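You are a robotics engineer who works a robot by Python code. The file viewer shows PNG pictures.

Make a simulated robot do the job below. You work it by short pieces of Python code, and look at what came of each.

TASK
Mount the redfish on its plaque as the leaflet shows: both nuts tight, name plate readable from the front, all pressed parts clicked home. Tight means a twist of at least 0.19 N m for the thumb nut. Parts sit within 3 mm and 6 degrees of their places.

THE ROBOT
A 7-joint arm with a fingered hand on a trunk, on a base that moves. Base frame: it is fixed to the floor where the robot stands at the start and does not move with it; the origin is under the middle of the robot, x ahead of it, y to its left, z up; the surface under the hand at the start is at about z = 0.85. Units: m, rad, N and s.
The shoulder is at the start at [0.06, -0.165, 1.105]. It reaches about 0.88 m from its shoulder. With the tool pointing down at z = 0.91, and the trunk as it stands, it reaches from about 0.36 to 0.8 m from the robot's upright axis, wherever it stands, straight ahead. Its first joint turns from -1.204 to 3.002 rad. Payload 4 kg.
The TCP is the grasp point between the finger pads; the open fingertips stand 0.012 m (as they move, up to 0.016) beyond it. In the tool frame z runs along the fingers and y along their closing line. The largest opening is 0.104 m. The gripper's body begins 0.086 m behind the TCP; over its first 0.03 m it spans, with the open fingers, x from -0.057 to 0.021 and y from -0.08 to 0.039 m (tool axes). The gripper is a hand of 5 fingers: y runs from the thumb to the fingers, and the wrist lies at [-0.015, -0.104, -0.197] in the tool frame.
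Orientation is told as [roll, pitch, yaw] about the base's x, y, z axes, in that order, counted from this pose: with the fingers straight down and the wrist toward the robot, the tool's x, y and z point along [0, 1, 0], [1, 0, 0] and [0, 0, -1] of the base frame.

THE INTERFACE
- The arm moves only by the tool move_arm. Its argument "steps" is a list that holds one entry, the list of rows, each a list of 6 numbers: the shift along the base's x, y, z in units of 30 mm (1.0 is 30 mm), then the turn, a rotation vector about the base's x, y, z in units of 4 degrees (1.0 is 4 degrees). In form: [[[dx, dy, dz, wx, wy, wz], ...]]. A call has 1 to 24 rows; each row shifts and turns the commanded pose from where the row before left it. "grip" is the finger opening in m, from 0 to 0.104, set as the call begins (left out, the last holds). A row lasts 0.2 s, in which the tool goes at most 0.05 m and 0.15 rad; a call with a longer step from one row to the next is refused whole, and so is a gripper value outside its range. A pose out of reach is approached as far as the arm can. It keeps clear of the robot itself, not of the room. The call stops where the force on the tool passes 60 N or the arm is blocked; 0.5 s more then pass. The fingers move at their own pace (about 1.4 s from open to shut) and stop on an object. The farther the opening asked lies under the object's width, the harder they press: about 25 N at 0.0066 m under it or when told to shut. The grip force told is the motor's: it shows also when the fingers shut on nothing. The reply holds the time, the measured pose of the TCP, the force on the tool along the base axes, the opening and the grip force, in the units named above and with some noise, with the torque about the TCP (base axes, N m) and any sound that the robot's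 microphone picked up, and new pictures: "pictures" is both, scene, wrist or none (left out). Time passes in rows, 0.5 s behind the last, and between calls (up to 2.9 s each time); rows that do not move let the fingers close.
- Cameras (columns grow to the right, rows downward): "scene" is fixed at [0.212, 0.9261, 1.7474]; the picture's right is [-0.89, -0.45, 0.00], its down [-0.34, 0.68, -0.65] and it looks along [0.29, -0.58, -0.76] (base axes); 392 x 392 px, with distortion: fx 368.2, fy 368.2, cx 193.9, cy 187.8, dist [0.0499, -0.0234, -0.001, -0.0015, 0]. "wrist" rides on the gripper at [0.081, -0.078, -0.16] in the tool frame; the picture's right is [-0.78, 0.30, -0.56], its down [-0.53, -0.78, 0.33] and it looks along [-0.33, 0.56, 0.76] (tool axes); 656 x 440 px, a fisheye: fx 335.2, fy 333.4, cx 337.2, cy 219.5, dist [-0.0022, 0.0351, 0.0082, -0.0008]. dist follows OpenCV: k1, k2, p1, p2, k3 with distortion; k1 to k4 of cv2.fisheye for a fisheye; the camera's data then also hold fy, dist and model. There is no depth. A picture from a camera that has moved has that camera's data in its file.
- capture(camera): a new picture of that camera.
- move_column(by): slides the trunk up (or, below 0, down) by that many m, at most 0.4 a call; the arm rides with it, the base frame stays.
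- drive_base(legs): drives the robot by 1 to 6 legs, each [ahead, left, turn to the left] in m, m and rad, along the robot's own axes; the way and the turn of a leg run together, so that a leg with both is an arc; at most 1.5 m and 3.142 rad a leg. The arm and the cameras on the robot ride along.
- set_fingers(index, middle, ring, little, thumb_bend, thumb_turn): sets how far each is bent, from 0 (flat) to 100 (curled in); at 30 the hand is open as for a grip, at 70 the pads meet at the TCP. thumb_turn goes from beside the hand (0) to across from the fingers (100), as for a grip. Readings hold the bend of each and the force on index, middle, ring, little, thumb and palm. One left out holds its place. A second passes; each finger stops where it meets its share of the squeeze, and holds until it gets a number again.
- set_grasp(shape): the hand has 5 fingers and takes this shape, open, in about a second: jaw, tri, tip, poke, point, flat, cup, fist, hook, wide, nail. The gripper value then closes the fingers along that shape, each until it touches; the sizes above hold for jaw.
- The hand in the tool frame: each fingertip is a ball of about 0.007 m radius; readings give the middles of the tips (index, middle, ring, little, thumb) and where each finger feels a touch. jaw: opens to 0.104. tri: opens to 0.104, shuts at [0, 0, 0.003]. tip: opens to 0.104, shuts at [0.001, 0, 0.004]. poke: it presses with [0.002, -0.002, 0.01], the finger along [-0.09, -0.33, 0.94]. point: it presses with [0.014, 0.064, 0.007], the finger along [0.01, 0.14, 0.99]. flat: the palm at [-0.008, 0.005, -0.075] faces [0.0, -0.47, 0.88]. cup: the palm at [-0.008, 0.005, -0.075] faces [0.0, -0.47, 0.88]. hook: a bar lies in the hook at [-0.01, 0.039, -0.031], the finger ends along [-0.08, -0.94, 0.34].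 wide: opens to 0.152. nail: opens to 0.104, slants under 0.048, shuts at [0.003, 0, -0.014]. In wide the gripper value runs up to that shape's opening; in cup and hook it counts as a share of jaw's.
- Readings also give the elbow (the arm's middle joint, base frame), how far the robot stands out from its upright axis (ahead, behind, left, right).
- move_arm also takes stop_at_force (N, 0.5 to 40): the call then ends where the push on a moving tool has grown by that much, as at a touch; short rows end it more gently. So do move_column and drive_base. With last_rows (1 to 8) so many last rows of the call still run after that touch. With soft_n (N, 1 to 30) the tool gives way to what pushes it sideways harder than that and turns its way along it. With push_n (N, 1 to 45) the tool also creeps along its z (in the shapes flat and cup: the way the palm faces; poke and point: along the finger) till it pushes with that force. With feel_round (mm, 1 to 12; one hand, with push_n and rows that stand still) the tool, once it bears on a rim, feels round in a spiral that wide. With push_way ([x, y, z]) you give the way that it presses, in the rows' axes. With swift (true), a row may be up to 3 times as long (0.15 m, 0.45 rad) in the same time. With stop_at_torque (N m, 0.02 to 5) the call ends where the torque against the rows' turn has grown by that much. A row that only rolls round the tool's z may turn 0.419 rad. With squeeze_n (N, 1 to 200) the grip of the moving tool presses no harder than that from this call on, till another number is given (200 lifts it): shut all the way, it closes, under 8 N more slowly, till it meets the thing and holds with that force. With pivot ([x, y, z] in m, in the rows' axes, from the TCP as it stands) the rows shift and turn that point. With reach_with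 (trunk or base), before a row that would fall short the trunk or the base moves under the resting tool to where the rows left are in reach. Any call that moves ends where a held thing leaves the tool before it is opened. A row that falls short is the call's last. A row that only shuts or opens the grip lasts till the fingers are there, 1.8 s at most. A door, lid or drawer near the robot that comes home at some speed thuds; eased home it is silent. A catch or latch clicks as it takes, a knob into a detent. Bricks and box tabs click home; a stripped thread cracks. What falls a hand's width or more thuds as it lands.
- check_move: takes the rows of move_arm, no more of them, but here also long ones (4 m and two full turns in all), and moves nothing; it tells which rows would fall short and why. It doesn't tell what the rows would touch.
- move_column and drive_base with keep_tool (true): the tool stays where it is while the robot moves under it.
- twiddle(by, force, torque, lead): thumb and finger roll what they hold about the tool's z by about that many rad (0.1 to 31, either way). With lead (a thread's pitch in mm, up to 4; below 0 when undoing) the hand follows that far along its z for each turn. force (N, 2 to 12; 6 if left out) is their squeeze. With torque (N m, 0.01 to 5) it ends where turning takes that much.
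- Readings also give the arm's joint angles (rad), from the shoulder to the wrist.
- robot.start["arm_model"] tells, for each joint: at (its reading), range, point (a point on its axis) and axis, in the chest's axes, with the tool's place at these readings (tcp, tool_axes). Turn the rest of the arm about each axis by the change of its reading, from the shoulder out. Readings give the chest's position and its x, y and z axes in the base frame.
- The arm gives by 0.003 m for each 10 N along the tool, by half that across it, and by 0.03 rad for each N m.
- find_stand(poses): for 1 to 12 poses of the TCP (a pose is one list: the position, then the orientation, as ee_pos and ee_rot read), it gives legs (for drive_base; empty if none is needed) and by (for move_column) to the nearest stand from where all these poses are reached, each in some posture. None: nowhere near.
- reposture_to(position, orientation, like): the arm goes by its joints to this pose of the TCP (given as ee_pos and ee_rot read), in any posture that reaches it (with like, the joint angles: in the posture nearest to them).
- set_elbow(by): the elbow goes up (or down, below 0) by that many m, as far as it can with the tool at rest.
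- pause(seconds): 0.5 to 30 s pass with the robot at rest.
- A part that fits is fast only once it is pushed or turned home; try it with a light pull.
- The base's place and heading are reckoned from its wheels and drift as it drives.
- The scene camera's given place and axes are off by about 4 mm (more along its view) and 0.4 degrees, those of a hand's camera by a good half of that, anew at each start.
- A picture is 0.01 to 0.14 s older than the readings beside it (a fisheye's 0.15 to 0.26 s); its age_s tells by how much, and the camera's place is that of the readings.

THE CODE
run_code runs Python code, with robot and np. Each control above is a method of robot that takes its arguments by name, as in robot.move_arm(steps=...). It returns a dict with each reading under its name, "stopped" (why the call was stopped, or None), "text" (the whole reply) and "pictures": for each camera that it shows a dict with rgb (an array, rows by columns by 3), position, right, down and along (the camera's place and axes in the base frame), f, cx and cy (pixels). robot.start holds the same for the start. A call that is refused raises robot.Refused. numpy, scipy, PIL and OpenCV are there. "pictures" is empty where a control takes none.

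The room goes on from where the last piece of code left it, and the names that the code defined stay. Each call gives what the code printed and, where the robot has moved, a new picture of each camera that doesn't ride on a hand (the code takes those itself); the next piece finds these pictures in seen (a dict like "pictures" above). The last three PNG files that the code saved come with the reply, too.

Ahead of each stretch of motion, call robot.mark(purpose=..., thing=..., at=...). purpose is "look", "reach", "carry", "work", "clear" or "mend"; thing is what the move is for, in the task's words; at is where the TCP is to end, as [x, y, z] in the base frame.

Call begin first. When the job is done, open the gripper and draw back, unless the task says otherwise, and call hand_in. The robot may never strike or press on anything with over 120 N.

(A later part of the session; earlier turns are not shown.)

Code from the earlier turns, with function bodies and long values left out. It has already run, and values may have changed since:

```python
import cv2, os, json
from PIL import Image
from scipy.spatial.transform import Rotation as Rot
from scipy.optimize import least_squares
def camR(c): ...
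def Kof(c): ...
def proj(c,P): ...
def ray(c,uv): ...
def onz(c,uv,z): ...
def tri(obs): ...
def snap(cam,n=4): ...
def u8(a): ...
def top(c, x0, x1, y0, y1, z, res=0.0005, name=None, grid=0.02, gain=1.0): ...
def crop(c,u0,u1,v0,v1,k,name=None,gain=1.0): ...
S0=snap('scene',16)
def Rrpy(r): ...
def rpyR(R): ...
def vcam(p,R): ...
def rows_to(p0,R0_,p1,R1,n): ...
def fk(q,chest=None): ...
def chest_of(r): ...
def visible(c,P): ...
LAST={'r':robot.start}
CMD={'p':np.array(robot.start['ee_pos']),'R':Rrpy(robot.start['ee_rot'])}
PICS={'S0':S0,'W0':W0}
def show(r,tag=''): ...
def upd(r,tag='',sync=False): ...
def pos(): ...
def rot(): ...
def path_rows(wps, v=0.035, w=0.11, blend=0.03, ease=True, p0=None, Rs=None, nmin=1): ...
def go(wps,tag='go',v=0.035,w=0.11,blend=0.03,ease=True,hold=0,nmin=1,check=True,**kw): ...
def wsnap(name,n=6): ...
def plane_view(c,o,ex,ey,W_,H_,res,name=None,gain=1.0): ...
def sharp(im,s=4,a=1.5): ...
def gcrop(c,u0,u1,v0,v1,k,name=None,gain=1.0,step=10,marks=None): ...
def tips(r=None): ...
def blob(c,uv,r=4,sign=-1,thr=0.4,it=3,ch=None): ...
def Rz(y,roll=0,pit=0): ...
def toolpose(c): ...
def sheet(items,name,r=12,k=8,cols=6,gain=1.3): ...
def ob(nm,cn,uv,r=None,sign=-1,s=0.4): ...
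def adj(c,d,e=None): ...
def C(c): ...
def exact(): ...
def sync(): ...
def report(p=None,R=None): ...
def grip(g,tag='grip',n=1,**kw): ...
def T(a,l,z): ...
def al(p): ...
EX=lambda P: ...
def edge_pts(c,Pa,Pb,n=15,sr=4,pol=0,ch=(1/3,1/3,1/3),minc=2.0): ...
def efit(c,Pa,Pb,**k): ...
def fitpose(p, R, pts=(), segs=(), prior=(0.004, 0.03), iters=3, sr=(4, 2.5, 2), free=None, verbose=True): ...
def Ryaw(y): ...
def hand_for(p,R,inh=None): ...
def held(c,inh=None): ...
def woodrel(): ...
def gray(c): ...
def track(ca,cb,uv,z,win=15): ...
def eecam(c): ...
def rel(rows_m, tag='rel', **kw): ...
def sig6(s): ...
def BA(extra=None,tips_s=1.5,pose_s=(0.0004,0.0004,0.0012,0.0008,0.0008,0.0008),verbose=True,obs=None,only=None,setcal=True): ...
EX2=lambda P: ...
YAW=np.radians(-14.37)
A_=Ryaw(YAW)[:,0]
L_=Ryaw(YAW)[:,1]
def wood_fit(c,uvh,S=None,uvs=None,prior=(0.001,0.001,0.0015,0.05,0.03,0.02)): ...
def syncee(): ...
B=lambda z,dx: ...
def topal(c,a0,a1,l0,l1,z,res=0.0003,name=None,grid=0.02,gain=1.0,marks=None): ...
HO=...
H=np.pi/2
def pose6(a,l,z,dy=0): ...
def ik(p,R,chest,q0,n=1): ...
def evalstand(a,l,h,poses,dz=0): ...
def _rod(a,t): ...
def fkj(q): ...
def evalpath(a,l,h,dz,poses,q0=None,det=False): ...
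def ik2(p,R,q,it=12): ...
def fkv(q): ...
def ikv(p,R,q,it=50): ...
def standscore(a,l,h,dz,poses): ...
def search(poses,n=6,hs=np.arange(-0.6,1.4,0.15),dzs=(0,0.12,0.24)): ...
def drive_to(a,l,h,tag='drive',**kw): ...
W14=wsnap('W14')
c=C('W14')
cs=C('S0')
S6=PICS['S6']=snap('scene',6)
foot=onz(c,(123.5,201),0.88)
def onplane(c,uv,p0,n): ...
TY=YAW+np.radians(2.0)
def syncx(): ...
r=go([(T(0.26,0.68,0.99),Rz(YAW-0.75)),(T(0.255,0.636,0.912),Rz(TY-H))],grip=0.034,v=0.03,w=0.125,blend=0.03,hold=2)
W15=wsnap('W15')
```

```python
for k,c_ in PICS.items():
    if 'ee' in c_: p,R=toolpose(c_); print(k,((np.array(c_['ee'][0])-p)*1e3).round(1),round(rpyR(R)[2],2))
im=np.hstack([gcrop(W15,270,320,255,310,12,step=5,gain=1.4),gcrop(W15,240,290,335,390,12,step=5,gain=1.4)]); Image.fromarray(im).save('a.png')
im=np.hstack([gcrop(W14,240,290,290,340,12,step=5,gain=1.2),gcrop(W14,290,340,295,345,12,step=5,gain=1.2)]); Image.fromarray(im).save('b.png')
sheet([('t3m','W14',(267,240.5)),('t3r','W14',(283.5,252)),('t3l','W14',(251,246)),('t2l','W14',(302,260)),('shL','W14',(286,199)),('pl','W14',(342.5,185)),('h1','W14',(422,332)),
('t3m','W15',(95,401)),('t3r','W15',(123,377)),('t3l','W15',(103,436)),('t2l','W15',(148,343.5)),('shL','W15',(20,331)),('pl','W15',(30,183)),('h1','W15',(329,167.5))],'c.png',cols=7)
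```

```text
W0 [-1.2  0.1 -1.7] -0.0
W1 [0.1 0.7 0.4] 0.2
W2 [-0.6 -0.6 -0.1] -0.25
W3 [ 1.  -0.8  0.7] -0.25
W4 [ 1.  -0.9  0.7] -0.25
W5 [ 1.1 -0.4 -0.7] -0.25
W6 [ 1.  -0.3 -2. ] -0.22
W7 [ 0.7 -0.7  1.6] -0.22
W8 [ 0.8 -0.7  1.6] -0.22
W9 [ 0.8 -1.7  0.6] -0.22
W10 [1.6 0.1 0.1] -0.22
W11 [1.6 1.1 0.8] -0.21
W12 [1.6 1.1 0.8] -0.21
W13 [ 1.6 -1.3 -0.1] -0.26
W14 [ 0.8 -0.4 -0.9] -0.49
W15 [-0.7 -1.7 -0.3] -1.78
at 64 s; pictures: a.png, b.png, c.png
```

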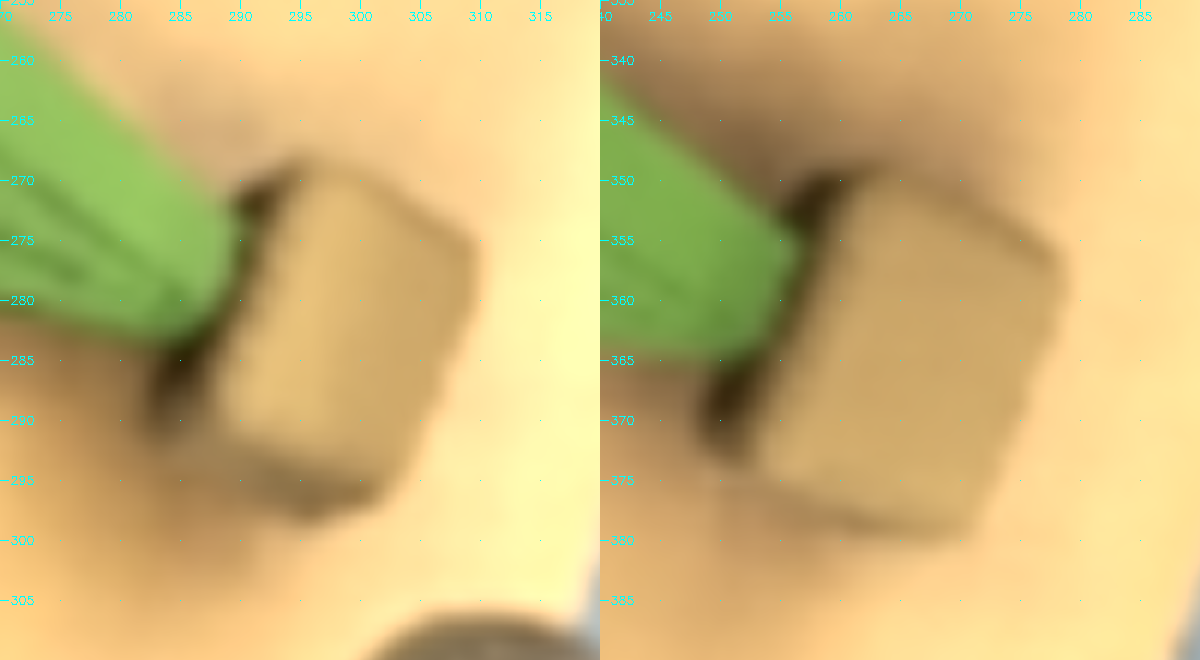

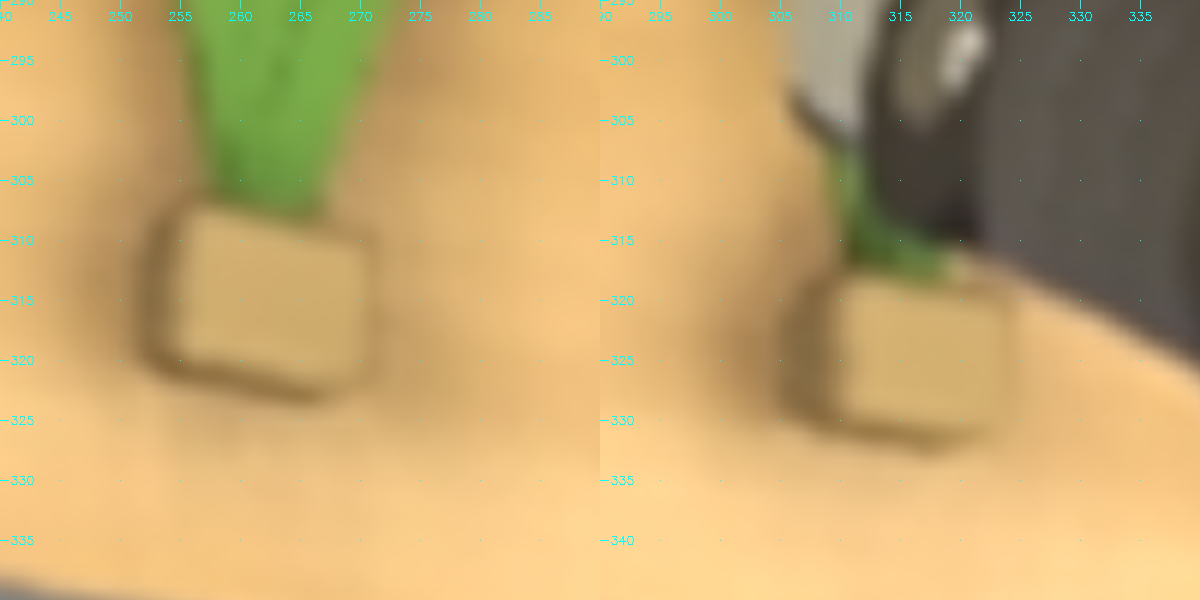

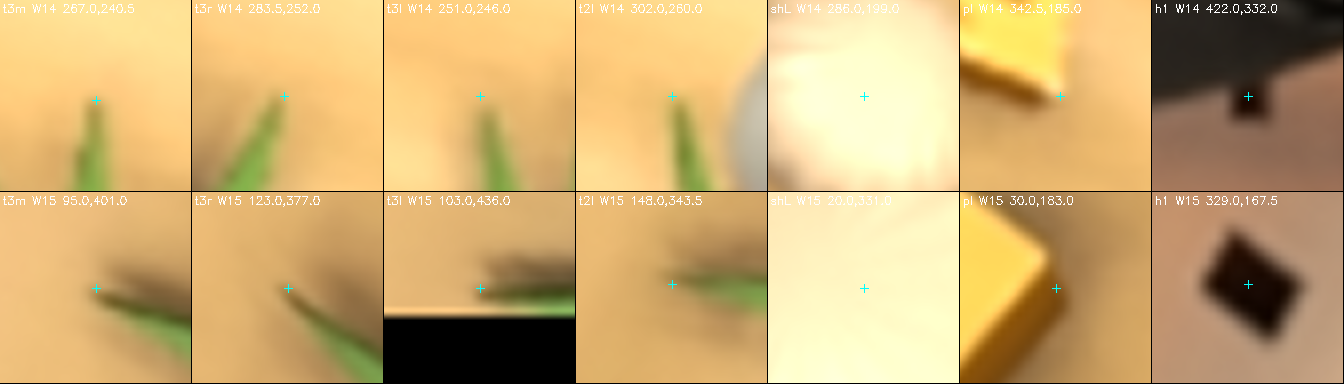

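```python
dT=np.mean([toolpose(c_)[1].T@(np.array(c_['ee'][0])-toolpose(c_)[0]) for k,c_ in PICS.items() if k in ('W0','W1','W2','W3','W5','W6','W7','W9','W10','W11','W13','W14','W15')],0); print(dT)
def avgcam(c):
    p,R=toolpose(c); c2=dict(c); c2['position']=np.array(c['position'])+0.5*(np.array(c['ee'][0])-p-R@dT); return c2
_ws=wsnap
def wsnap(name,n=6):
    c=snap('wrist',n); c['ee']=(pos(),rot()); c['r']=LAST['r']; c=avgcam(c); PICS[name]=c; return c
def exact():
    c=robot.capture(camera='wrist')['pictures']['wrist']; p,R=toolpose(c); return 0.5*(p+pos()-R@dT),R
for k in ('W14','W15'): PICS[k]=avgcam(PICS[k])
W14,W15=PICS['W14'],PICS['W15']; c4,c5=C('W14'),C('W15')
for nm,a,b in [('b2',(316.8,324.8),(266,365)),('t3m',(267,240.3),(94.5,401.5)),('t3r',(283.5,251.5),(122,376.5)),('t2l',(302.3,260),(148,343)),('pl',(342.5,184.5),(29,179)),('h1',(422.2,332.3),(329.3,167.7))]:
    X,e=tri([(c4,a),(c5,b)]); print(nm,al(X),e)
for z in (0.872,0.876):
    print(z,al(onz(c5,[(298.5,282.3),(266,365)],z)))
# vertical edge of the blocks
X=onz(c5,(253,374),0.874); print(proj(c5,[X-[0,0,h] for h in (0,0.006,0.01,0.014)]))
X=onz(c4,(309.7,330),0.874); print(proj(c4,[X-[0,0,h] for h in (0,0.006,0.01,0.014)]))
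for z in (0.858,0.862,0.866):
    o=[]
    for cc,segs in ((c4,[((0.228,0.78),(0.232,0.66)),((0.26,0.796),(0.33,0.799))]),(c5,[((0.232,0.73),(0.234,0.68))])):
        for a,b in segs:
            e=edge_pts(cc,T(*a,z),T(*b,z),sr=7,n=7); o.append(al(onz(cc,e,z))[:,:2].mean(0))
    print(z,np.array(o).ravel())
```

```text
[-0.0002  0.0009  0.0001]
b2 [0.254  0.6934 0.8744] [array([0.4, 0.4]), array([-0.9,  0.4])]
t3m [0.3333 0.7601 0.8634] [array([-0.1, -0.2]), array([ 0.4, -0.1])]
t3r [0.3263 0.7396 0.8645] [array([-0., -0.]), array([ 0., -0.])]
t2l [0.323  0.7153 0.8645] [array([0.4, 0.7]), array([-1.5,  0.3])]
pl [0.4399 0.6763 0.8671] [array([-0., -0.]), array([0.1, 0. ])]
h1 [0.2708 0.5237 0.8652] [array([0.7, 0.1]), array([-0.8,  0.7])]
0.872 [[0.2553 0.6312 0.872 ]
 [0.2527 0.6926 0.872 ]]
0.876 [[0.2568 0.6329 0.876 ]
 [0.2542 0.6931 0.876 ]]
[[253.     374.    ]
 [249.7385 373.2764]
 [247.6567 372.8092]
 [245.6447 372.3537]]
[[309.7    330.    ]
 [306.8826 330.362 ]
 [305.0499 330.5949]
 [303.2525 330.8213]]
Traceback (most recent call last):
  File "code47", line 23, in <module>
    e=edge_pts(cc,T(*a,z),T(*b,z),sr=7,n=7); o.append(al(onz(cc,e,z))[:,:2].mean(0))
                                                      ~~~~~~~~~~~~~~~^^^^^^
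IndexError: too many indices for array: array is 1-dimensional, but 2 were indexed
at 64 s; pictures: none, as the robot has not moved
```

```python
def descend(pxy,R,zend,zfree,tag='down',force=2.0,step=0.005,**kw):
    # settle sideways while sinking to zfree, then straight down, stopping at a touch
    p0,R0_=CMD['p'].copy(),CMD['R']; d=np.r_[pxy[0],pxy[1],zfree]-p0; w=Rot.from_matrix(R@R0_.T).as_rotvec()
    n=max(1,int(np.ceil(np.linalg.norm(d)/0.005)),int(np.ceil(np.linalg.norm(w)/0.05))); rows=[np.r_[d/n,w/n]]*n
    m=max(1,int(np.ceil((zfree-zend)/step-1e-6))); rows+=[np.r_[0,0,(zend-zfree)/m]]*m
    return rel(rows,tag=tag,stop_at_force=force,**kw)
syncx(); b1=onz(c5,(298.5,282.3),0.873); Rg_=Rz(TY-H); PIN=np.array([0.0005,-0.0008,0])
t=b1-Rg_@PIN
r=descend(t,Rg_,0.868,0.888,step=0.003,grip=0.031); report(t,Rg_); print(r['fingertips'])
W16=wsnap('W16'); gcrop(W16,150,420,150,380,4.5,'a.png',marks=proj(C(W16),np.vstack([tips(),b1])),gain=1.2);
```

```text
down t=66.6 pos [0.4043, 0.5461, 0.8753] rot [-0.001, 0.001, -1.785] F [-0.4, -0.2, 2.0] M [-0.02, 0.01, 0.0] w 0.03 gf 0.1 ff [1.0, 0.0, 0.0, 0.0, 0.5, 0.1] STOP:stopped in row 12: the force on the tool changed by as much as was asked; the commanded pose now lies on the row's line, as far along as the tool got
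   | touch: [[0.0023, 0.0238, 0.0118], -, -, -, [0.0024, -0.0267, 0.012]] | joints allow a turn about the tool's z of: [3.316, -2.618] | stopped in row 12: the force on the tool changed by as much as was asked; the commanded pose now lies on the row's line, as far along as the tool got
   exact [0.4036 0.547  0.8761] err [-0.2 -0.8  3.1] [0.11 0.17 0.12]
[[0.0001, 0.0222, 0.0039], [-0.0084, -0.0044, -0.0465], [-0.0257, -0.0064, -0.0552], [-0.0354, -0.0081, -0.0613], [0.0001, -0.022, 0.0024]]
at 67 s; pictures: scene, a.png
```

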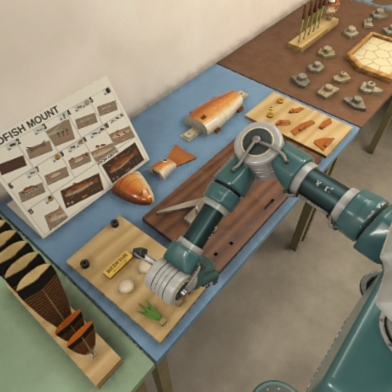

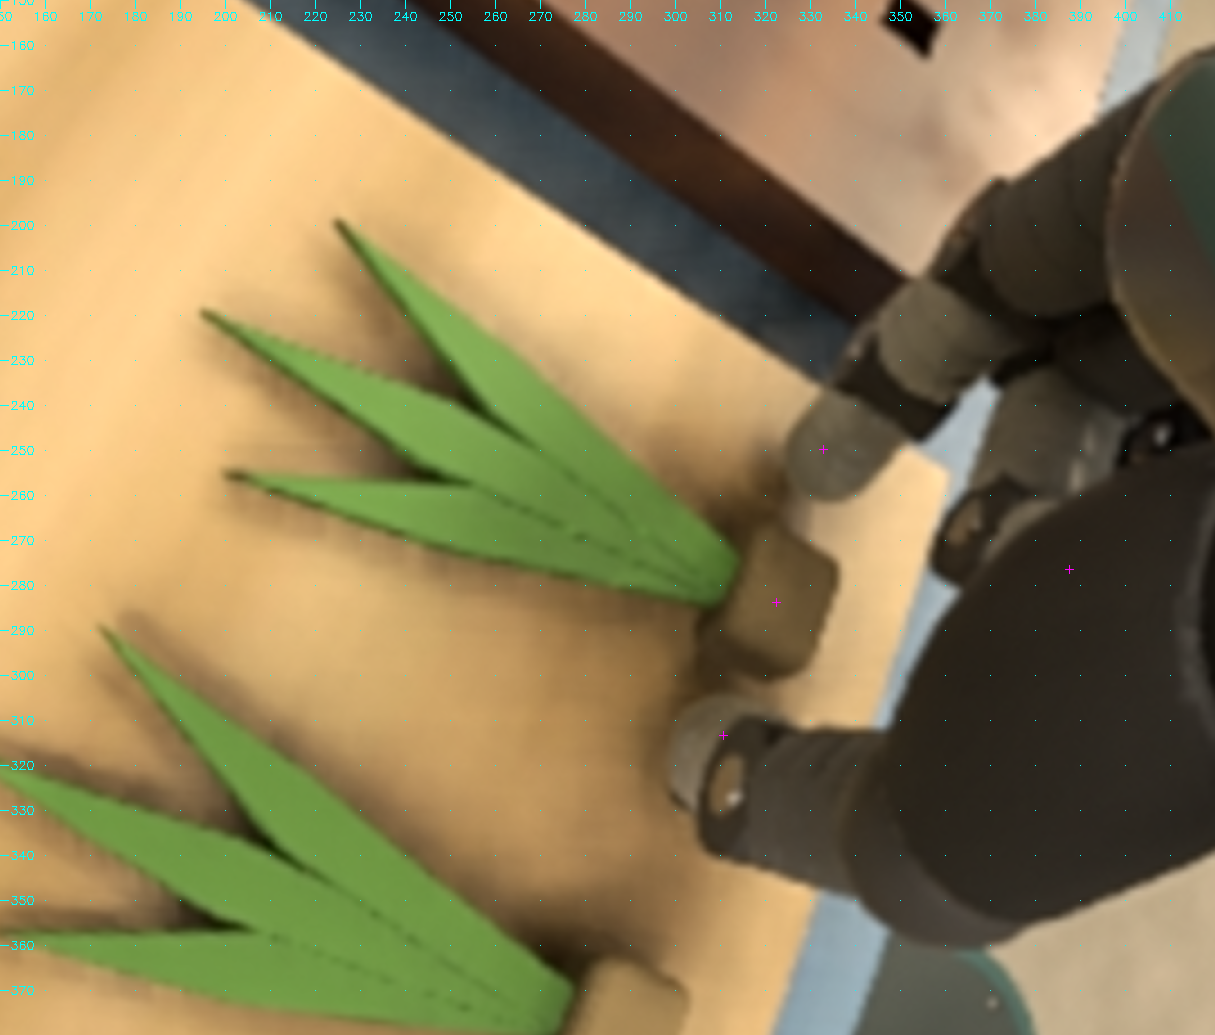

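```python
r=grip(0.0,squeeze_n=15); print(r['fingertips'])
W17=wsnap('W17'); gcrop(W17,150,420,150,380,4.5,'a.png',marks=proj(C(W17),np.vstack([tips(),b1])),gain=1.2);
```

```text
grip t=67.3 pos [0.405, 0.5463, 0.8772] rot [-0.001, 0.001, -1.785] F [-0.1, 1.1, 2.1] M [0.0, -0.04, -0.01] w 0.0145 gf 0.1 ff [1.8, 0.0, 0.0, 0.0, 1.4, 0.0] 
   | mean force: [-0.29, -0.33, 1.77] | touch: [[0.0024, 0.0168, 0.0106], -, -, -, [0.0008, -0.0107, 0.0055]] | joints allow a turn about the tool's z of: [3.316, -2.618]
[[0.001, 0.0164, 0.0036], [-0.0084, -0.0044, -0.0465], [-0.0257, -0.0064, -0.0552], [-0.0354, -0.0081, -0.0613], [0.0, -0.0158, 0.0026]]
at 67 s; pictures: scene, a.png
```

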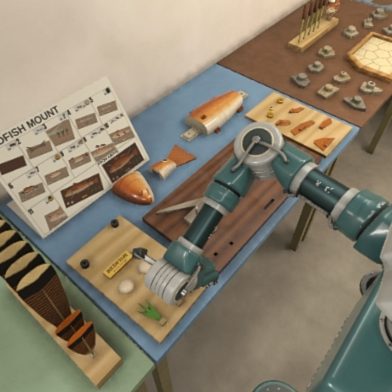

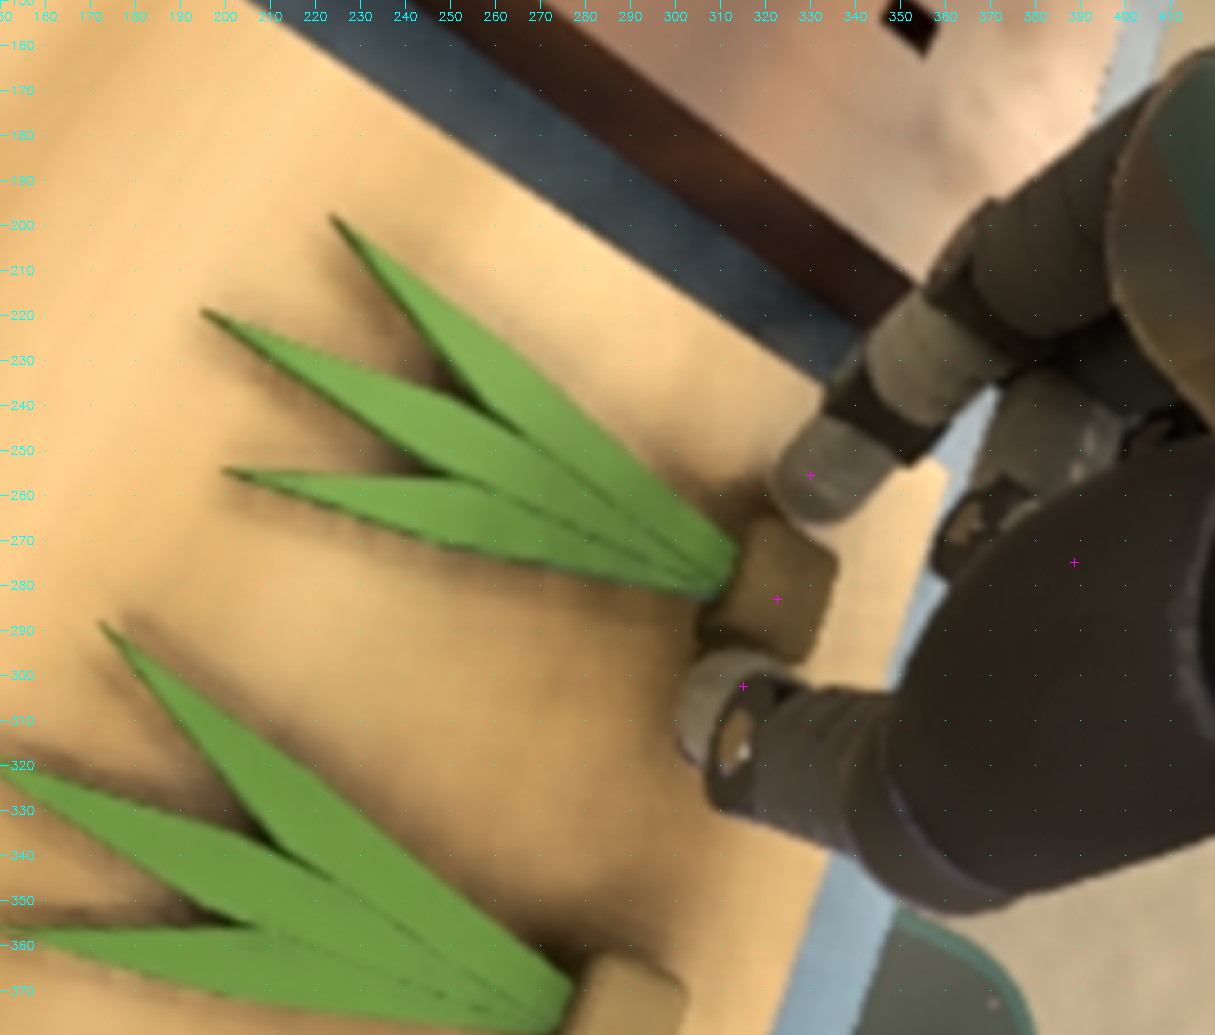

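```python
r=rel([(0,0,0)]*2,tag='hold'); print(r['fingertips'])
W17=wsnap('W17'); gcrop(W17,150,420,150,380,4.5,'a.png',marks=proj(C(W17),np.vstack([tips(),b1])),gain=1.2);
```

```text
hold t=68.3 pos [0.4046, 0.5466, 0.8771] rot [-0.001, 0.001, -1.784] F [-0.4, 1.0, 2.4] M [0.01, 0.03, -0.05] w 0.0121 gf 15.1 ff [15.2, 0.0, 0.0, 0.0, 14.0, 0.0] 
   | mean force: [-0.23, -0.25, 2.41] | touch: [[0.0023, 0.01, 0.0056], -, -, -, [0.0003, -0.009, 0.0025]] | joints allow a turn about the tool's z of: [3.316, -2.618]
[[0.0012, 0.0135, 0.0033], [-0.0081, -0.0038, -0.0527], [-0.0252, -0.0069, -0.0606], [-0.0367, -0.0069, -0.0662], [-0.0003, -0.0147, 0.0029]]
at 68 s; pictures: scene, a.png
```

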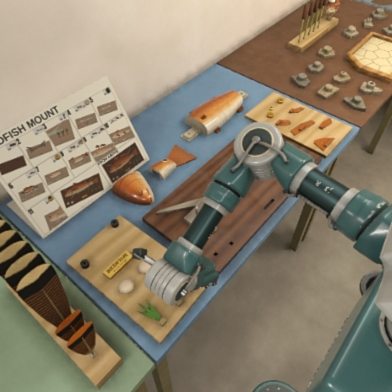

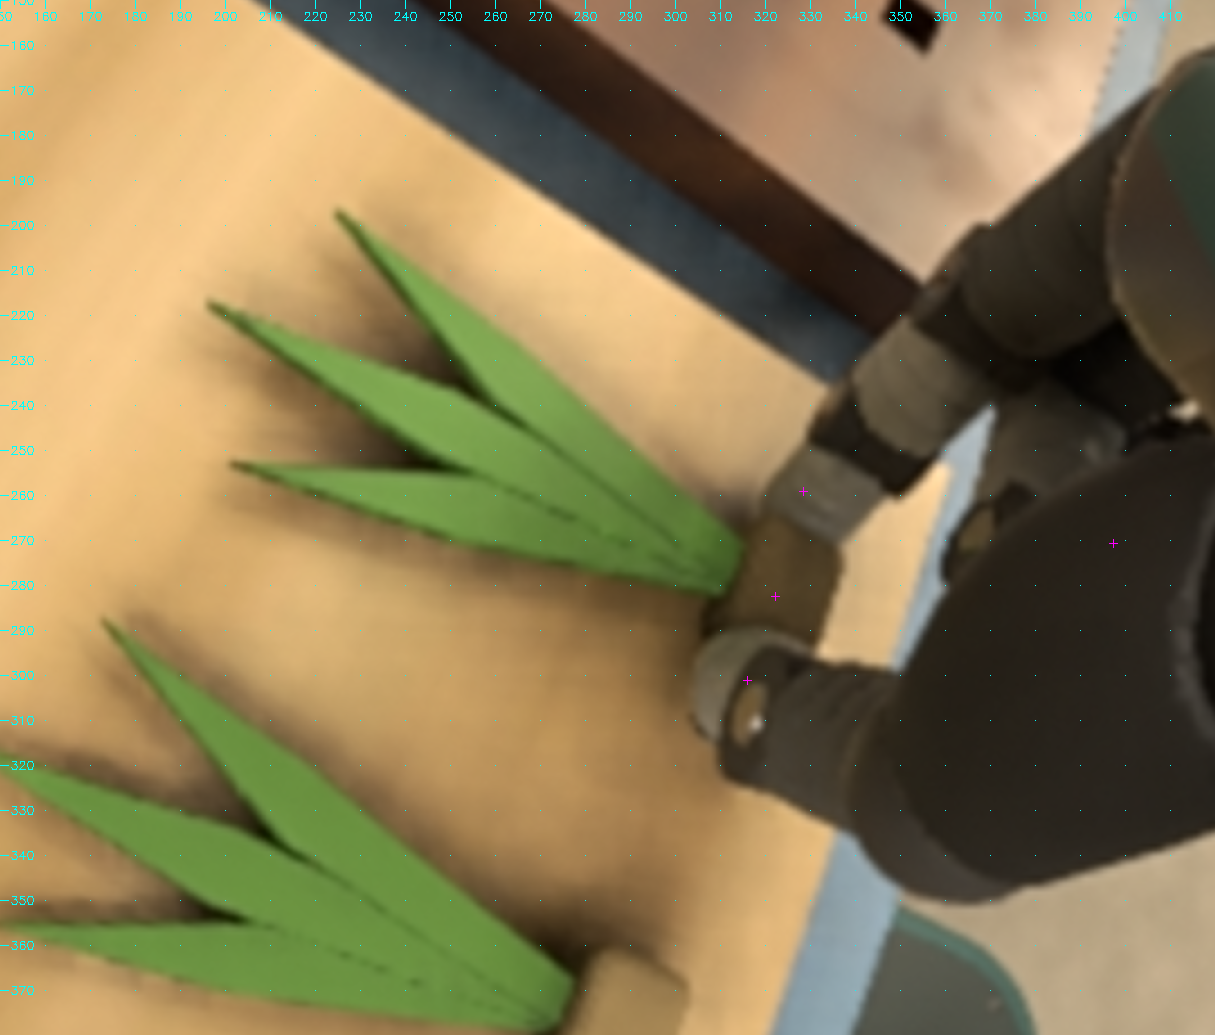

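```python
print(al(onz(c5,[blob(W15,u,3) for u in [(417.5,15),(413.5,23.5),(409.5,32.5)]]+[blob(W15,u,9,thr=0.5) for u in [(358,138),(329.3,167.7)]],0.871)))
p0=syncx().copy(); hg=HO['g3']+T(0.005,0.002,0); Rp=Rz(YAW-H)
robot.mark(purpose='carry',thing='grass tuft',at=[float(hg[0]),float(hg[1]),0.883])
r=rel([(0,0,0.004),(0,0,0.007),(0,0,0.009)],tag='lift')
r=go([(p0+[0,0,0.045]-0.02*L_,None),(hg+[0,0,0.055]+0.04*L_,Rp),(hg+[0,0,0.044],Rp)],v=0.042,blend=0.02,hold=2); report(); print(r['joint angles'])
W18=wsnap('W18'); gcrop(W18,0,656,0,440,2,'a.png',step=50,marks=proj(C(W18),hg))
gcrop(W18,150,420,150,380,4.5,'b.png',marks=proj(C(W18),np.vstack([tips(),hg])),gain=1.3);
```

```text
[[0.2611 0.0601 0.871 ]
 [0.2607 0.1135 0.871 ]
 [0.2608 0.1676 0.871 ]
 [0.2601 0.4733 0.871 ]
 [0.2719 0.5279 0.871 ]]
lift t=69.4 pos [0.4029, 0.5473, 0.8964] rot [-0.001, 0.001, -1.785] F [0.5, 0.0, -0.1] M [0.01, -0.02, 0.02] w 0.0115 gf 15.0 ff [14.3, 0.0, 0.1, 0.0, 14.3, 0.0] 
   | touch: [[0.0013, 0.0101, 0.0037], -, -, -, [0.0012, -0.0087, 0.0033]] | joints allow a turn about the tool's z of: [3.316, -2.618]
go t=73.4 pos [0.2649, -0.014, 0.9092] rot [0.005, -0.005, -1.826] F [-0.3, 1.0, 0.0] M [0.03, 0.0, 0.01] w 0.0115 gf 15.2 ff [14.3, 0.0, 0.0, 0.0, 14.3, 0.0] 
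   | mean force: [-0.05, -0.13, -0.2] | touch: [[0.003, 0.0092, 0.0037], -, -, -, [0.003, -0.0089, 0.0032]] | joints allow a turn about the tool's z of: [1.745, -1.222]
   err [-0.6  1.2 -4.8] [-0.35 -0.21 -0.25]
   exact [ 0.2652 -0.0132  0.9097] err [-0.3  2.  -4.3] [-0.32 -0.28 -0.3 ]
[1.766, 1.487, -2.121, 1.553, -2.224, 1.33, -1.288]
at 73 s; pictures: scene, a.png, b.png
```

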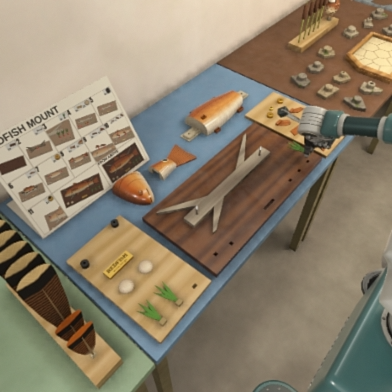

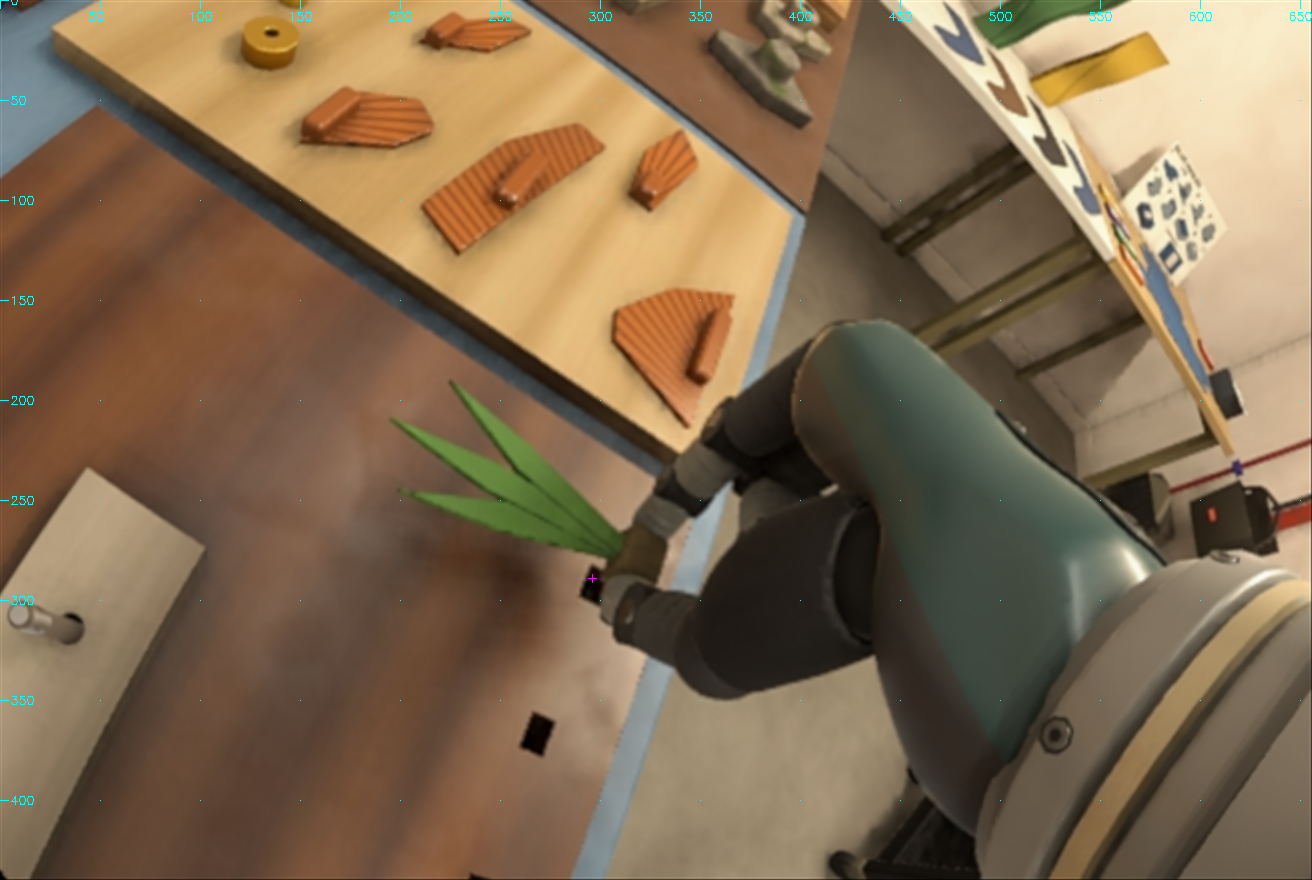

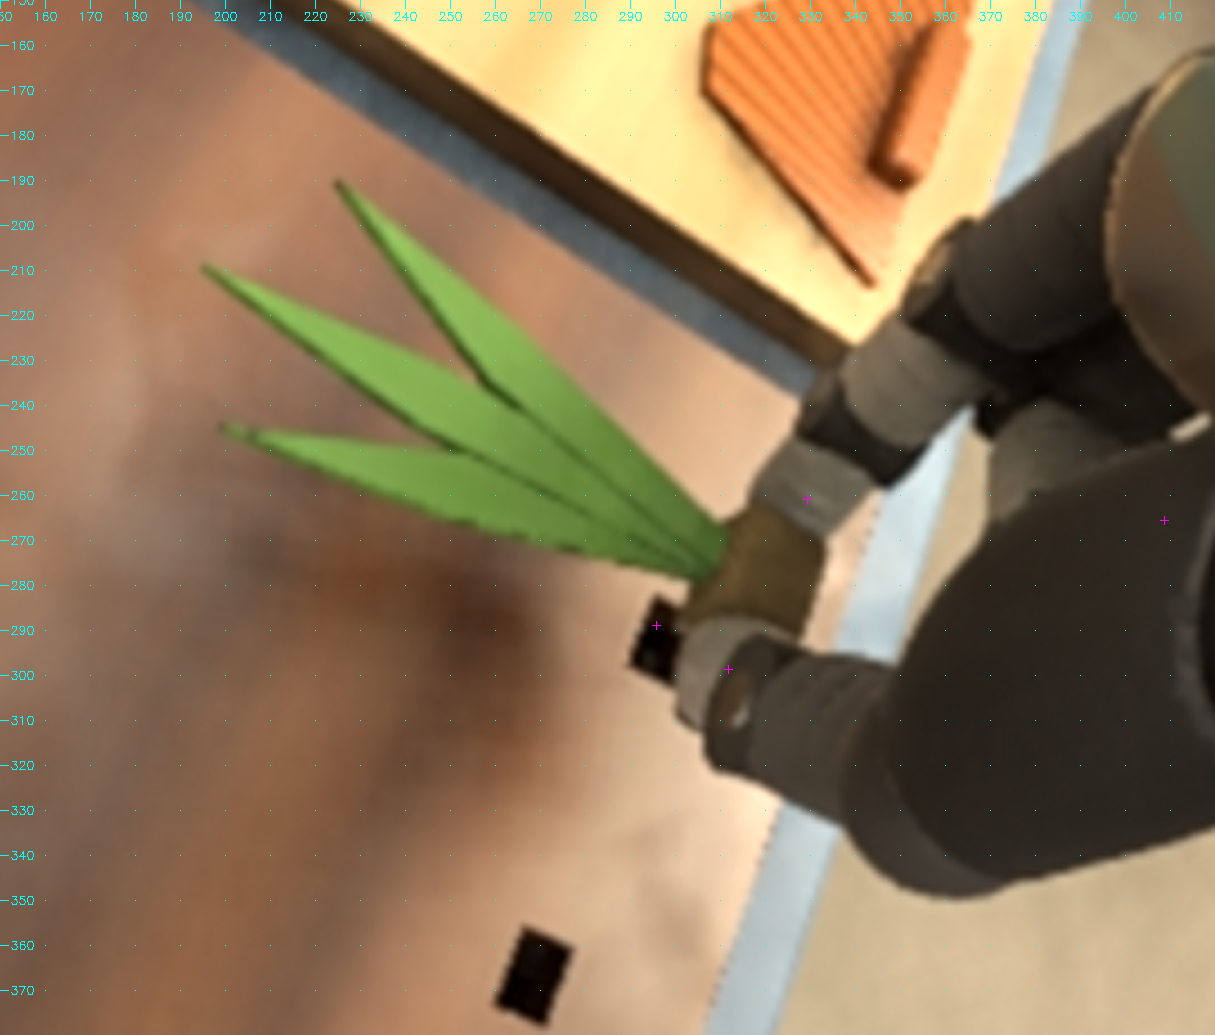

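```python
def _prof(g,uv,nr,tg,sr):
    s=np.arange(-sr,sr+.01,0.1); pts=uv[:,None,None]+s[None,:,None,None]*nr[:,None,None]+np.array([-1.,0,1.])[None,None,:,None]*tg[:,None,None]
    N=len(uv); v=cv2.remap(g,pts[...,0].reshape(N,-1).astype(np.float32),pts[...,1].reshape(N,-1).astype(np.float32),cv2.INTER_CUBIC).reshape(N,len(s),3,3).mean(2)
    from scipy.ndimage import gaussian_filter1d
    return s,gaussian_filter1d(np.gradient(v,0.1,axis=1),5,axis=1,mode='nearest')
def _search(c,X,Tn,ch,sr):
    g=np.log(c['rgb'].astype(np.float32)+12)*60
    uv=proj(c,X); tg=proj(c,X+1e-4*Tn)-uv; tg/=np.linalg.norm(tg,axis=1)[:,None]; nr=np.c_[-tg[:,1],tg[:,0]]
    s,dv=_prof(g,uv,nr,tg,sr); m=np.where(np.abs(ch).sum(1)[:,None]==0,np.linalg.norm(dv,axis=2)/1.7,(dv*ch[:,None]).sum(2))
    k=m.argmax(1); mm=m[np.arange(len(k)),k]; h,w=c['rgb'].shape[:2]
    ok=(k>1)&(k<len(s)-2)&(mm>1.0)&(uv[:,0]>2)&(uv[:,0]<w-3)&(uv[:,1]>2)&(uv[:,1]<h-3)
    return uv+s[k][:,None]*nr,nr,ok,dv[np.arange(len(k)),k]
GREEN=np.array([-1.,1,0]); LUM=np.array([1/3,1/3,1/3]); ANY=np.zeros(3); RED=np.array([1.,0,-1])
def seg_samples(A,B,ch,n,s=0.3,trim=0.12):
    A=np.array(A,float);B=np.array(B,float); t=np.linspace(trim,1-trim,n)
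    return dict(X=A+(B-A)*t[:,None],T=np.tile((B-A)/np.linalg.norm(B-A),(n,1)),ch=np.tile(ch,(n,1)).astype(float),s=np.full(n,s*np.sqrt(max(n,2)/2)))
def cat(ms): return {k:np.concatenate([m[k] for m in ms]) for k in ('X','T','ch','s')}
def learn(c,p,R,polys,sr=2.5):
    # polys: (list of (u,v,z), channel, samples per side[, sigma]); edges are snapped in this picture and stored in the part's frame
    ms=[]
    for pl in polys:
        V=[onz(c,q[:2],q[2]) for q in pl[0]]
        for A,B in zip(V[:-1],V[1:]):
            m=seg_samples(A,B,pl[1],pl[2],*(pl[3:4]))
            if np.abs(pl[1]).sum():
                _,_,_,d=_search(c,m['X'],m['T'],m['ch']*0,sr); m['ch']*=np.sign((d@pl[1]).mean())
            e,nr,ok,_=_search(c,m['X'],m['T'],m['ch'],sr); m['X']=np.array([onz(c,u,x[2]) for u,x in zip(e,m['X'])]); ms.append({k:v[ok] for k,v in m.items()})
    m=cat(ms); m['X']=(m['X']-p)@R; m['T']=m['T']@R; return m
def trackm(views,p,R,prior,srs=(6,4,2.5,2),pts=(),verbose=True,draw=None):
    # views: list of (cam,model); prior: 6 sigmas in the part's own axes
    x=np.zeros(6); pr=np.array(prior,float)
    def pose(x): return p+R@x[:3],R@Rot.from_rotvec(x[3:]).as_matrix()
    if len(pts):
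        def f0(x):
            pp,RR=pose(x); return np.r_[x/pr,np.concatenate([(proj(c,pp+RR@X)-np.array(uv))/s for c,X,uv,s in pts])]
        x=least_squares(f0,x,x_scale=pr).x
    for sr in srs:
        pp,RR=pose(x); E=[(c,m)+_search(c,m['X']@RR.T+pp,m['T']@RR.T,m['ch'],sr)[:3] for c,m in views]
        def f(x,det=False):
            pp,RR=pose(x); d=[((proj(c,m['X']@RR.T+pp)-e)*nr).sum(1)[ok] for c,m,e,nr,ok in E]
            if det: return np.concatenate(d)
            r=np.concatenate([di/m['s'][ok]/np.sqrt(1+(di/max(0.8,sr/3))**2) for di,(c,m,e,nr,ok) in zip(d,E)])
            return np.r_[r,x/pr,np.concatenate([(proj(c,pp+RR@X)-np.array(uv))/s for c,X,uv,s in pts]) if len(pts) else []]
        s_=least_squares(f,x,x_scale=pr); x=s_.x
    sd=np.sqrt(np.diag(np.linalg.inv(s_.jac.T@s_.jac))); d=f(x,True)
    if verbose: print('  fit',(x[:3]*1e3).round(1),np.degrees(x[3:]).round(1),'sd',(sd[:3]*1e3).round(1),np.degrees(sd[3:]).round(1),'n %d/%d med %.2f p90 %.2f'%(len(d),sum(len(m['X']) for c,m in views),np.median(np.abs(d)),np.percentile(np.abs(d),90)))
    return pose(x)
def overlay(c,items,name,box=None,k=None,gain=1.3,pad=15):
    uv=[proj(c,X).reshape(-1,2) for X in items]; allu=np.vstack(uv)
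    if box is None: box=(max(0,allu[:,0].min()-pad),min(c['rgb'].shape[1],allu[:,0].max()+pad),max(0,allu[:,1].min()-pad),min(c['rgb'].shape[0],allu[:,1].max()+pad))
    box=[int(b) for b in box]; k=k or min(10,1100/(box[1]-box[0]),850/(box[3]-box[2])); im=gcrop(c,*box,k,gain=gain)
    for u,col in zip(uv,[(255,0,255),(0,255,255),(255,255,0),(255,255,255)]*3):
        for q in u: cv2.circle(im,(int(round((q[0]-box[0])*k)),int(round((q[1]-box[2])*k))),2,col,-1)
    if name: Image.fromarray(im).save(name)
    return im
def W_(m,p,R): return m['X']@R.T+p
c16=C('W16'); ZT=0.8637; zl=ZT+0.002
top16=[(319.5,264.5),(337,276),(329,300),(311,292)]
print(al(onz(c16,top16,ZT+0.010)),al(onz(c16,np.mean(top16,0),ZT+0.010)))
gcrop(W16,295,350,255,312,16,'b.png',gain=2.2,step=5,marks=top16)
c18=C('W18'); topal(c18,0.22,0.3,0.03,0.18,0.871,res=0.00012,name='a.png',grid=0.01);
```

```text
[[0.2625 0.6223 0.8737]
 [0.2489 0.6224 0.8737]
 [0.2481 0.6387 0.8737]
 [0.2606 0.6403 0.8737]] [0.2551 0.6311 0.8737]
at 73 s; pictures: b.png, a.png
```

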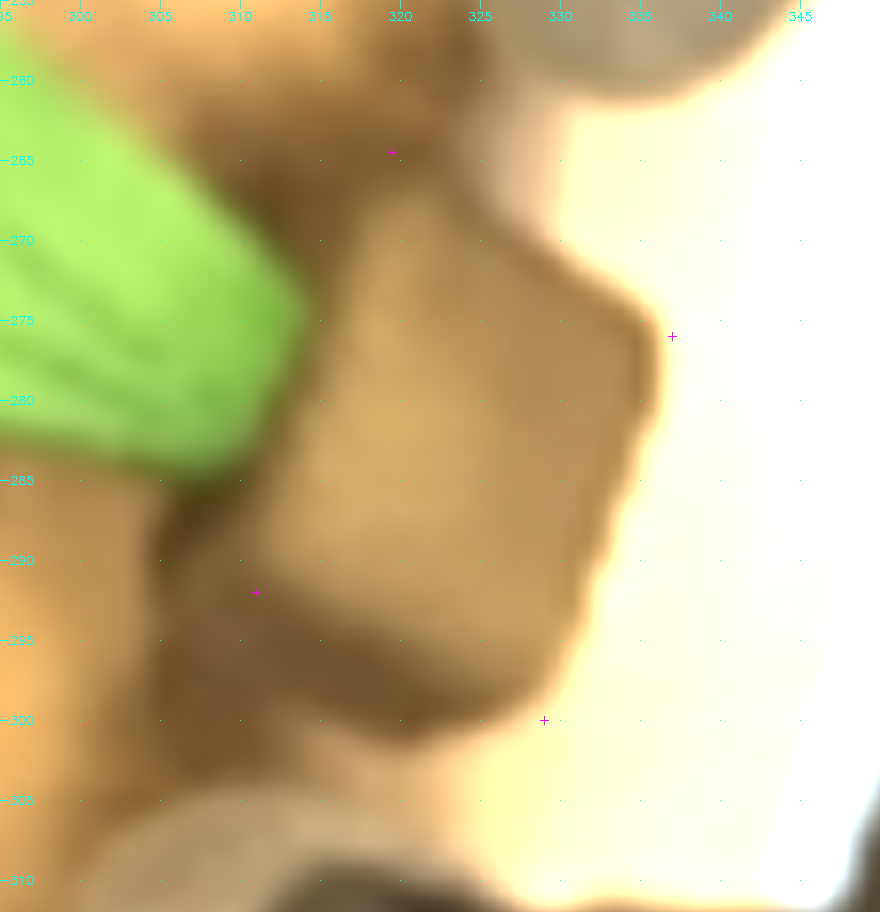

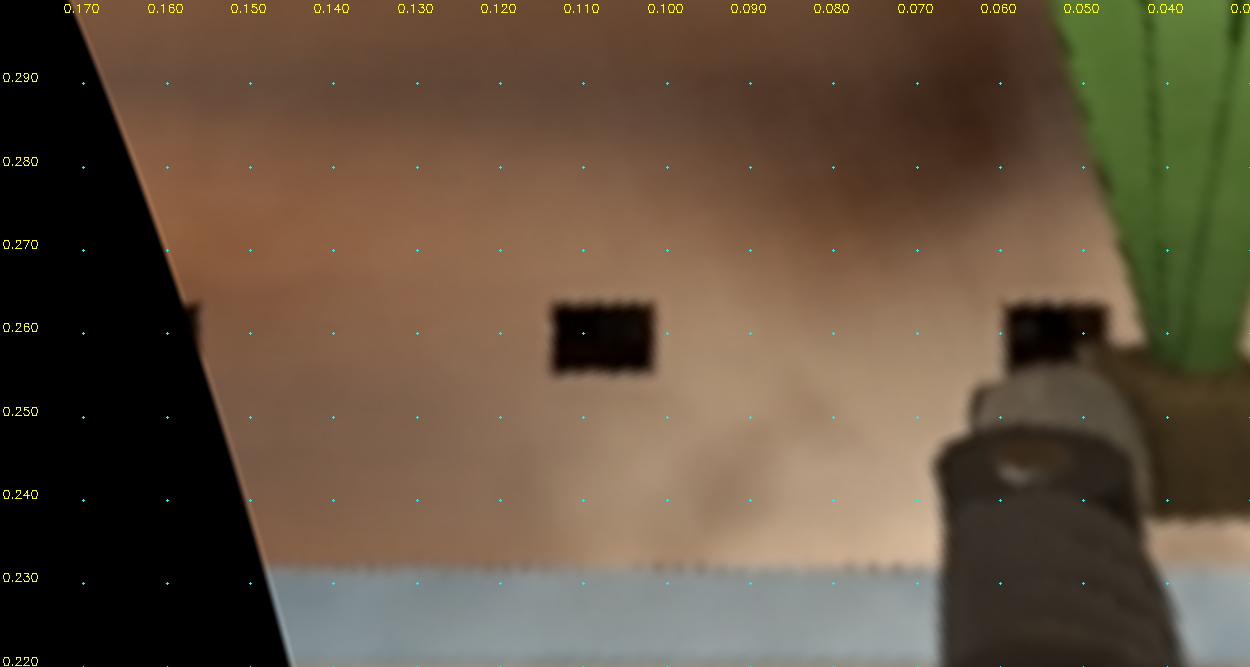

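```python
pg=onz(c16,(323.8,282.5),ZT+0.010); pg[2]=ZT; Rg0=Ryaw(TY)
z1=ZT+0.002; z2=ZT+0.004
GR=learn(c16,pg,Rg0,[([(313,272,z2),(266,229,z2),(224.5,198,z1),(256,240,z2)],GREEN,6),([(253,241,z2),(194,218.5,z1),(250,255,z2)],GREEN,6),([(248,257,z2),(199,254.5,z1),(255,272.5,z2),(305,284,z2)],GREEN,6),([(335.5,281,ZT+0.010),(331.3,293,ZT+0.010)],LUM,4,0.4)])
def inhand(c,p,R): tp,tR=toolpose(c); return tR.T@(p-tp),tR.T@R
INH=inhand(W16,pg,Rg0); print(INH[0])
GPRI=(0.003,0.002,0.0012,0.04,0.08,0.08)
p_,R_=trackm([(c18,GR)],*held(W18),GPRI,srs=(12,8,4,2.5,2))
def rpy_al(R): return np.degrees(Rot.from_matrix(Ryaw(-YAW)@R).as_euler('xyz')).round(1)
print(al(p_),rpy_al(R_)); INH=inhand(W18,p_,R_)
def rectm(cx,cy,da,dl,ch=LUM,n=4,sides='NSEW',s=0.3,sign=1):
    # outline of a dark rectangle in the part frame (x=a, y=l)
    c_=[(cx+da/2,cy+dl/2,0),(cx+da/2,cy-dl/2,0),(cx-da/2,cy-dl/2,0),(cx-da/2,cy+dl/2,0)]
    return cat([seg_samples(c_[i],c_[(i+1)%4],-sign*ch,n,s,trim=0.2) for i,k in enumerate('NESW') if k in sides])
ZP=0.870
mh=cat([rectm(0,0.055,0.008,0.012),rectm(0,0,0.008,0.012,sides='NW')])
ph,Rh=trackm([(c18,mh)],T(0.259,0.0525,ZP),Ryaw(YAW),(0.003,0.003,0.0012,0.002,0.002,0.005),srs=(4,2.5,2)); print(al(ph),rpy_al(Rh))
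overlay(c18,[W_(GR,p_,R_),W_(mh,ph,Rh)],'a.png');
```

```text
[ 0.0003 -0.0008  0.0124]
  fit [ 3.9 -0.7  1.5] [-0.  -2.9 -1.4] sd [0.4 0.4 0.8] [1.3 1.3 0.6] n 48/51 med 0.26 p90 0.80
[0.2645 0.053  0.8988] [-0.3 -3.5 -1.8]
  fit [-0.6 -0.2 -0.8] [-0.  -0.  -0.1] sd [0.3 0.2 0.7] [0.1 0.1 0.2] n 24/24 med 0.19 p90 1.19
[0.2584 0.0523 0.8692] [-0.  -0.  -0.1]
at 73 s; pictures: a.png
```

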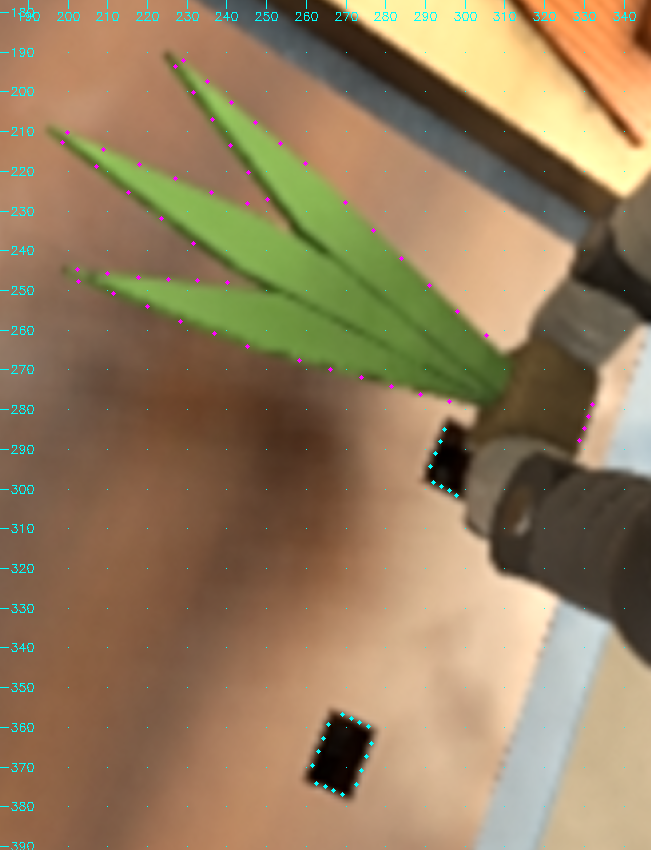

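```python
def place_to(p,R,tag='align',hold=2,v=0.012,**kw):
    pt,Rt_=hand_for(p,R); syncx(); r=go([(pt,Rt_)],tag=tag,v=v,w=0.05,hold=hold,nmin=2,**kw); return r
r=place_to(ph+[0,0,0.015],Rh)
W19=wsnap('W19'); c=C(W19)
p_,R_=trackm([(c,GR)],*held(W19),(0.001,0.001,0.0006,0.015,0.03,0.03)); INH=inhand(W19,p_,R_)
m2=rectm(0,0.055,0.008,0.012)
ph2,Rh2=trackm([(c,m2)],ph,Rh,(0.002,0.002,0.0008,0.002,0.002,0.002),srs=(4,2.5,2))
print('peg tip - hole',(al(p_+R_@[0,0,-0.010]-ph2)*1e3).round(1),rpy_al(R_))
overlay(c,[W_(GR,p_,R_),W_(m2,ph2,Rh2)],'a.png');
```

```text
align t=74.7 pos [0.2604, -0.0155, 0.8972] rot [-0.054, 0.0, -1.796] F [0.5, -0.3, -0.1] M [0.03, 0.01, 0.02] w 0.011 gf 15.3 ff [14.2, 0.1, 0.0, 0.0, 14.2, 0.1] 
   | mean force: [-0.43, 0.18, 0.16] | touch: [[0.0012, 0.0087, 0.005], -, -, -, [0.0021, -0.0089, 0.0028]] | joints allow a turn about the tool's z of: [1.571, -1.222]
   err [ 0.7 -2.7  1.9] [-0.12  0.03  0.02]
  fit [-0.5  0.6  0.4] [-0.3 -1.7 -1.3] sd [0.3 0.3 0.5] [0.7 0.8 0.4] n 50/51 med 0.23 p90 0.97
  fit [-0.6 -0.3 -0.4] [-0. -0. -0.] sd [0.4 0.2 0.8] [0.1 0.1 0.1] n 16/16 med 0.38 p90 1.08
peg tip - hole [0.5 0.  8.2] [-0.5 -1.7 -1.5]
at 75 s; pictures: scene, a.png
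```

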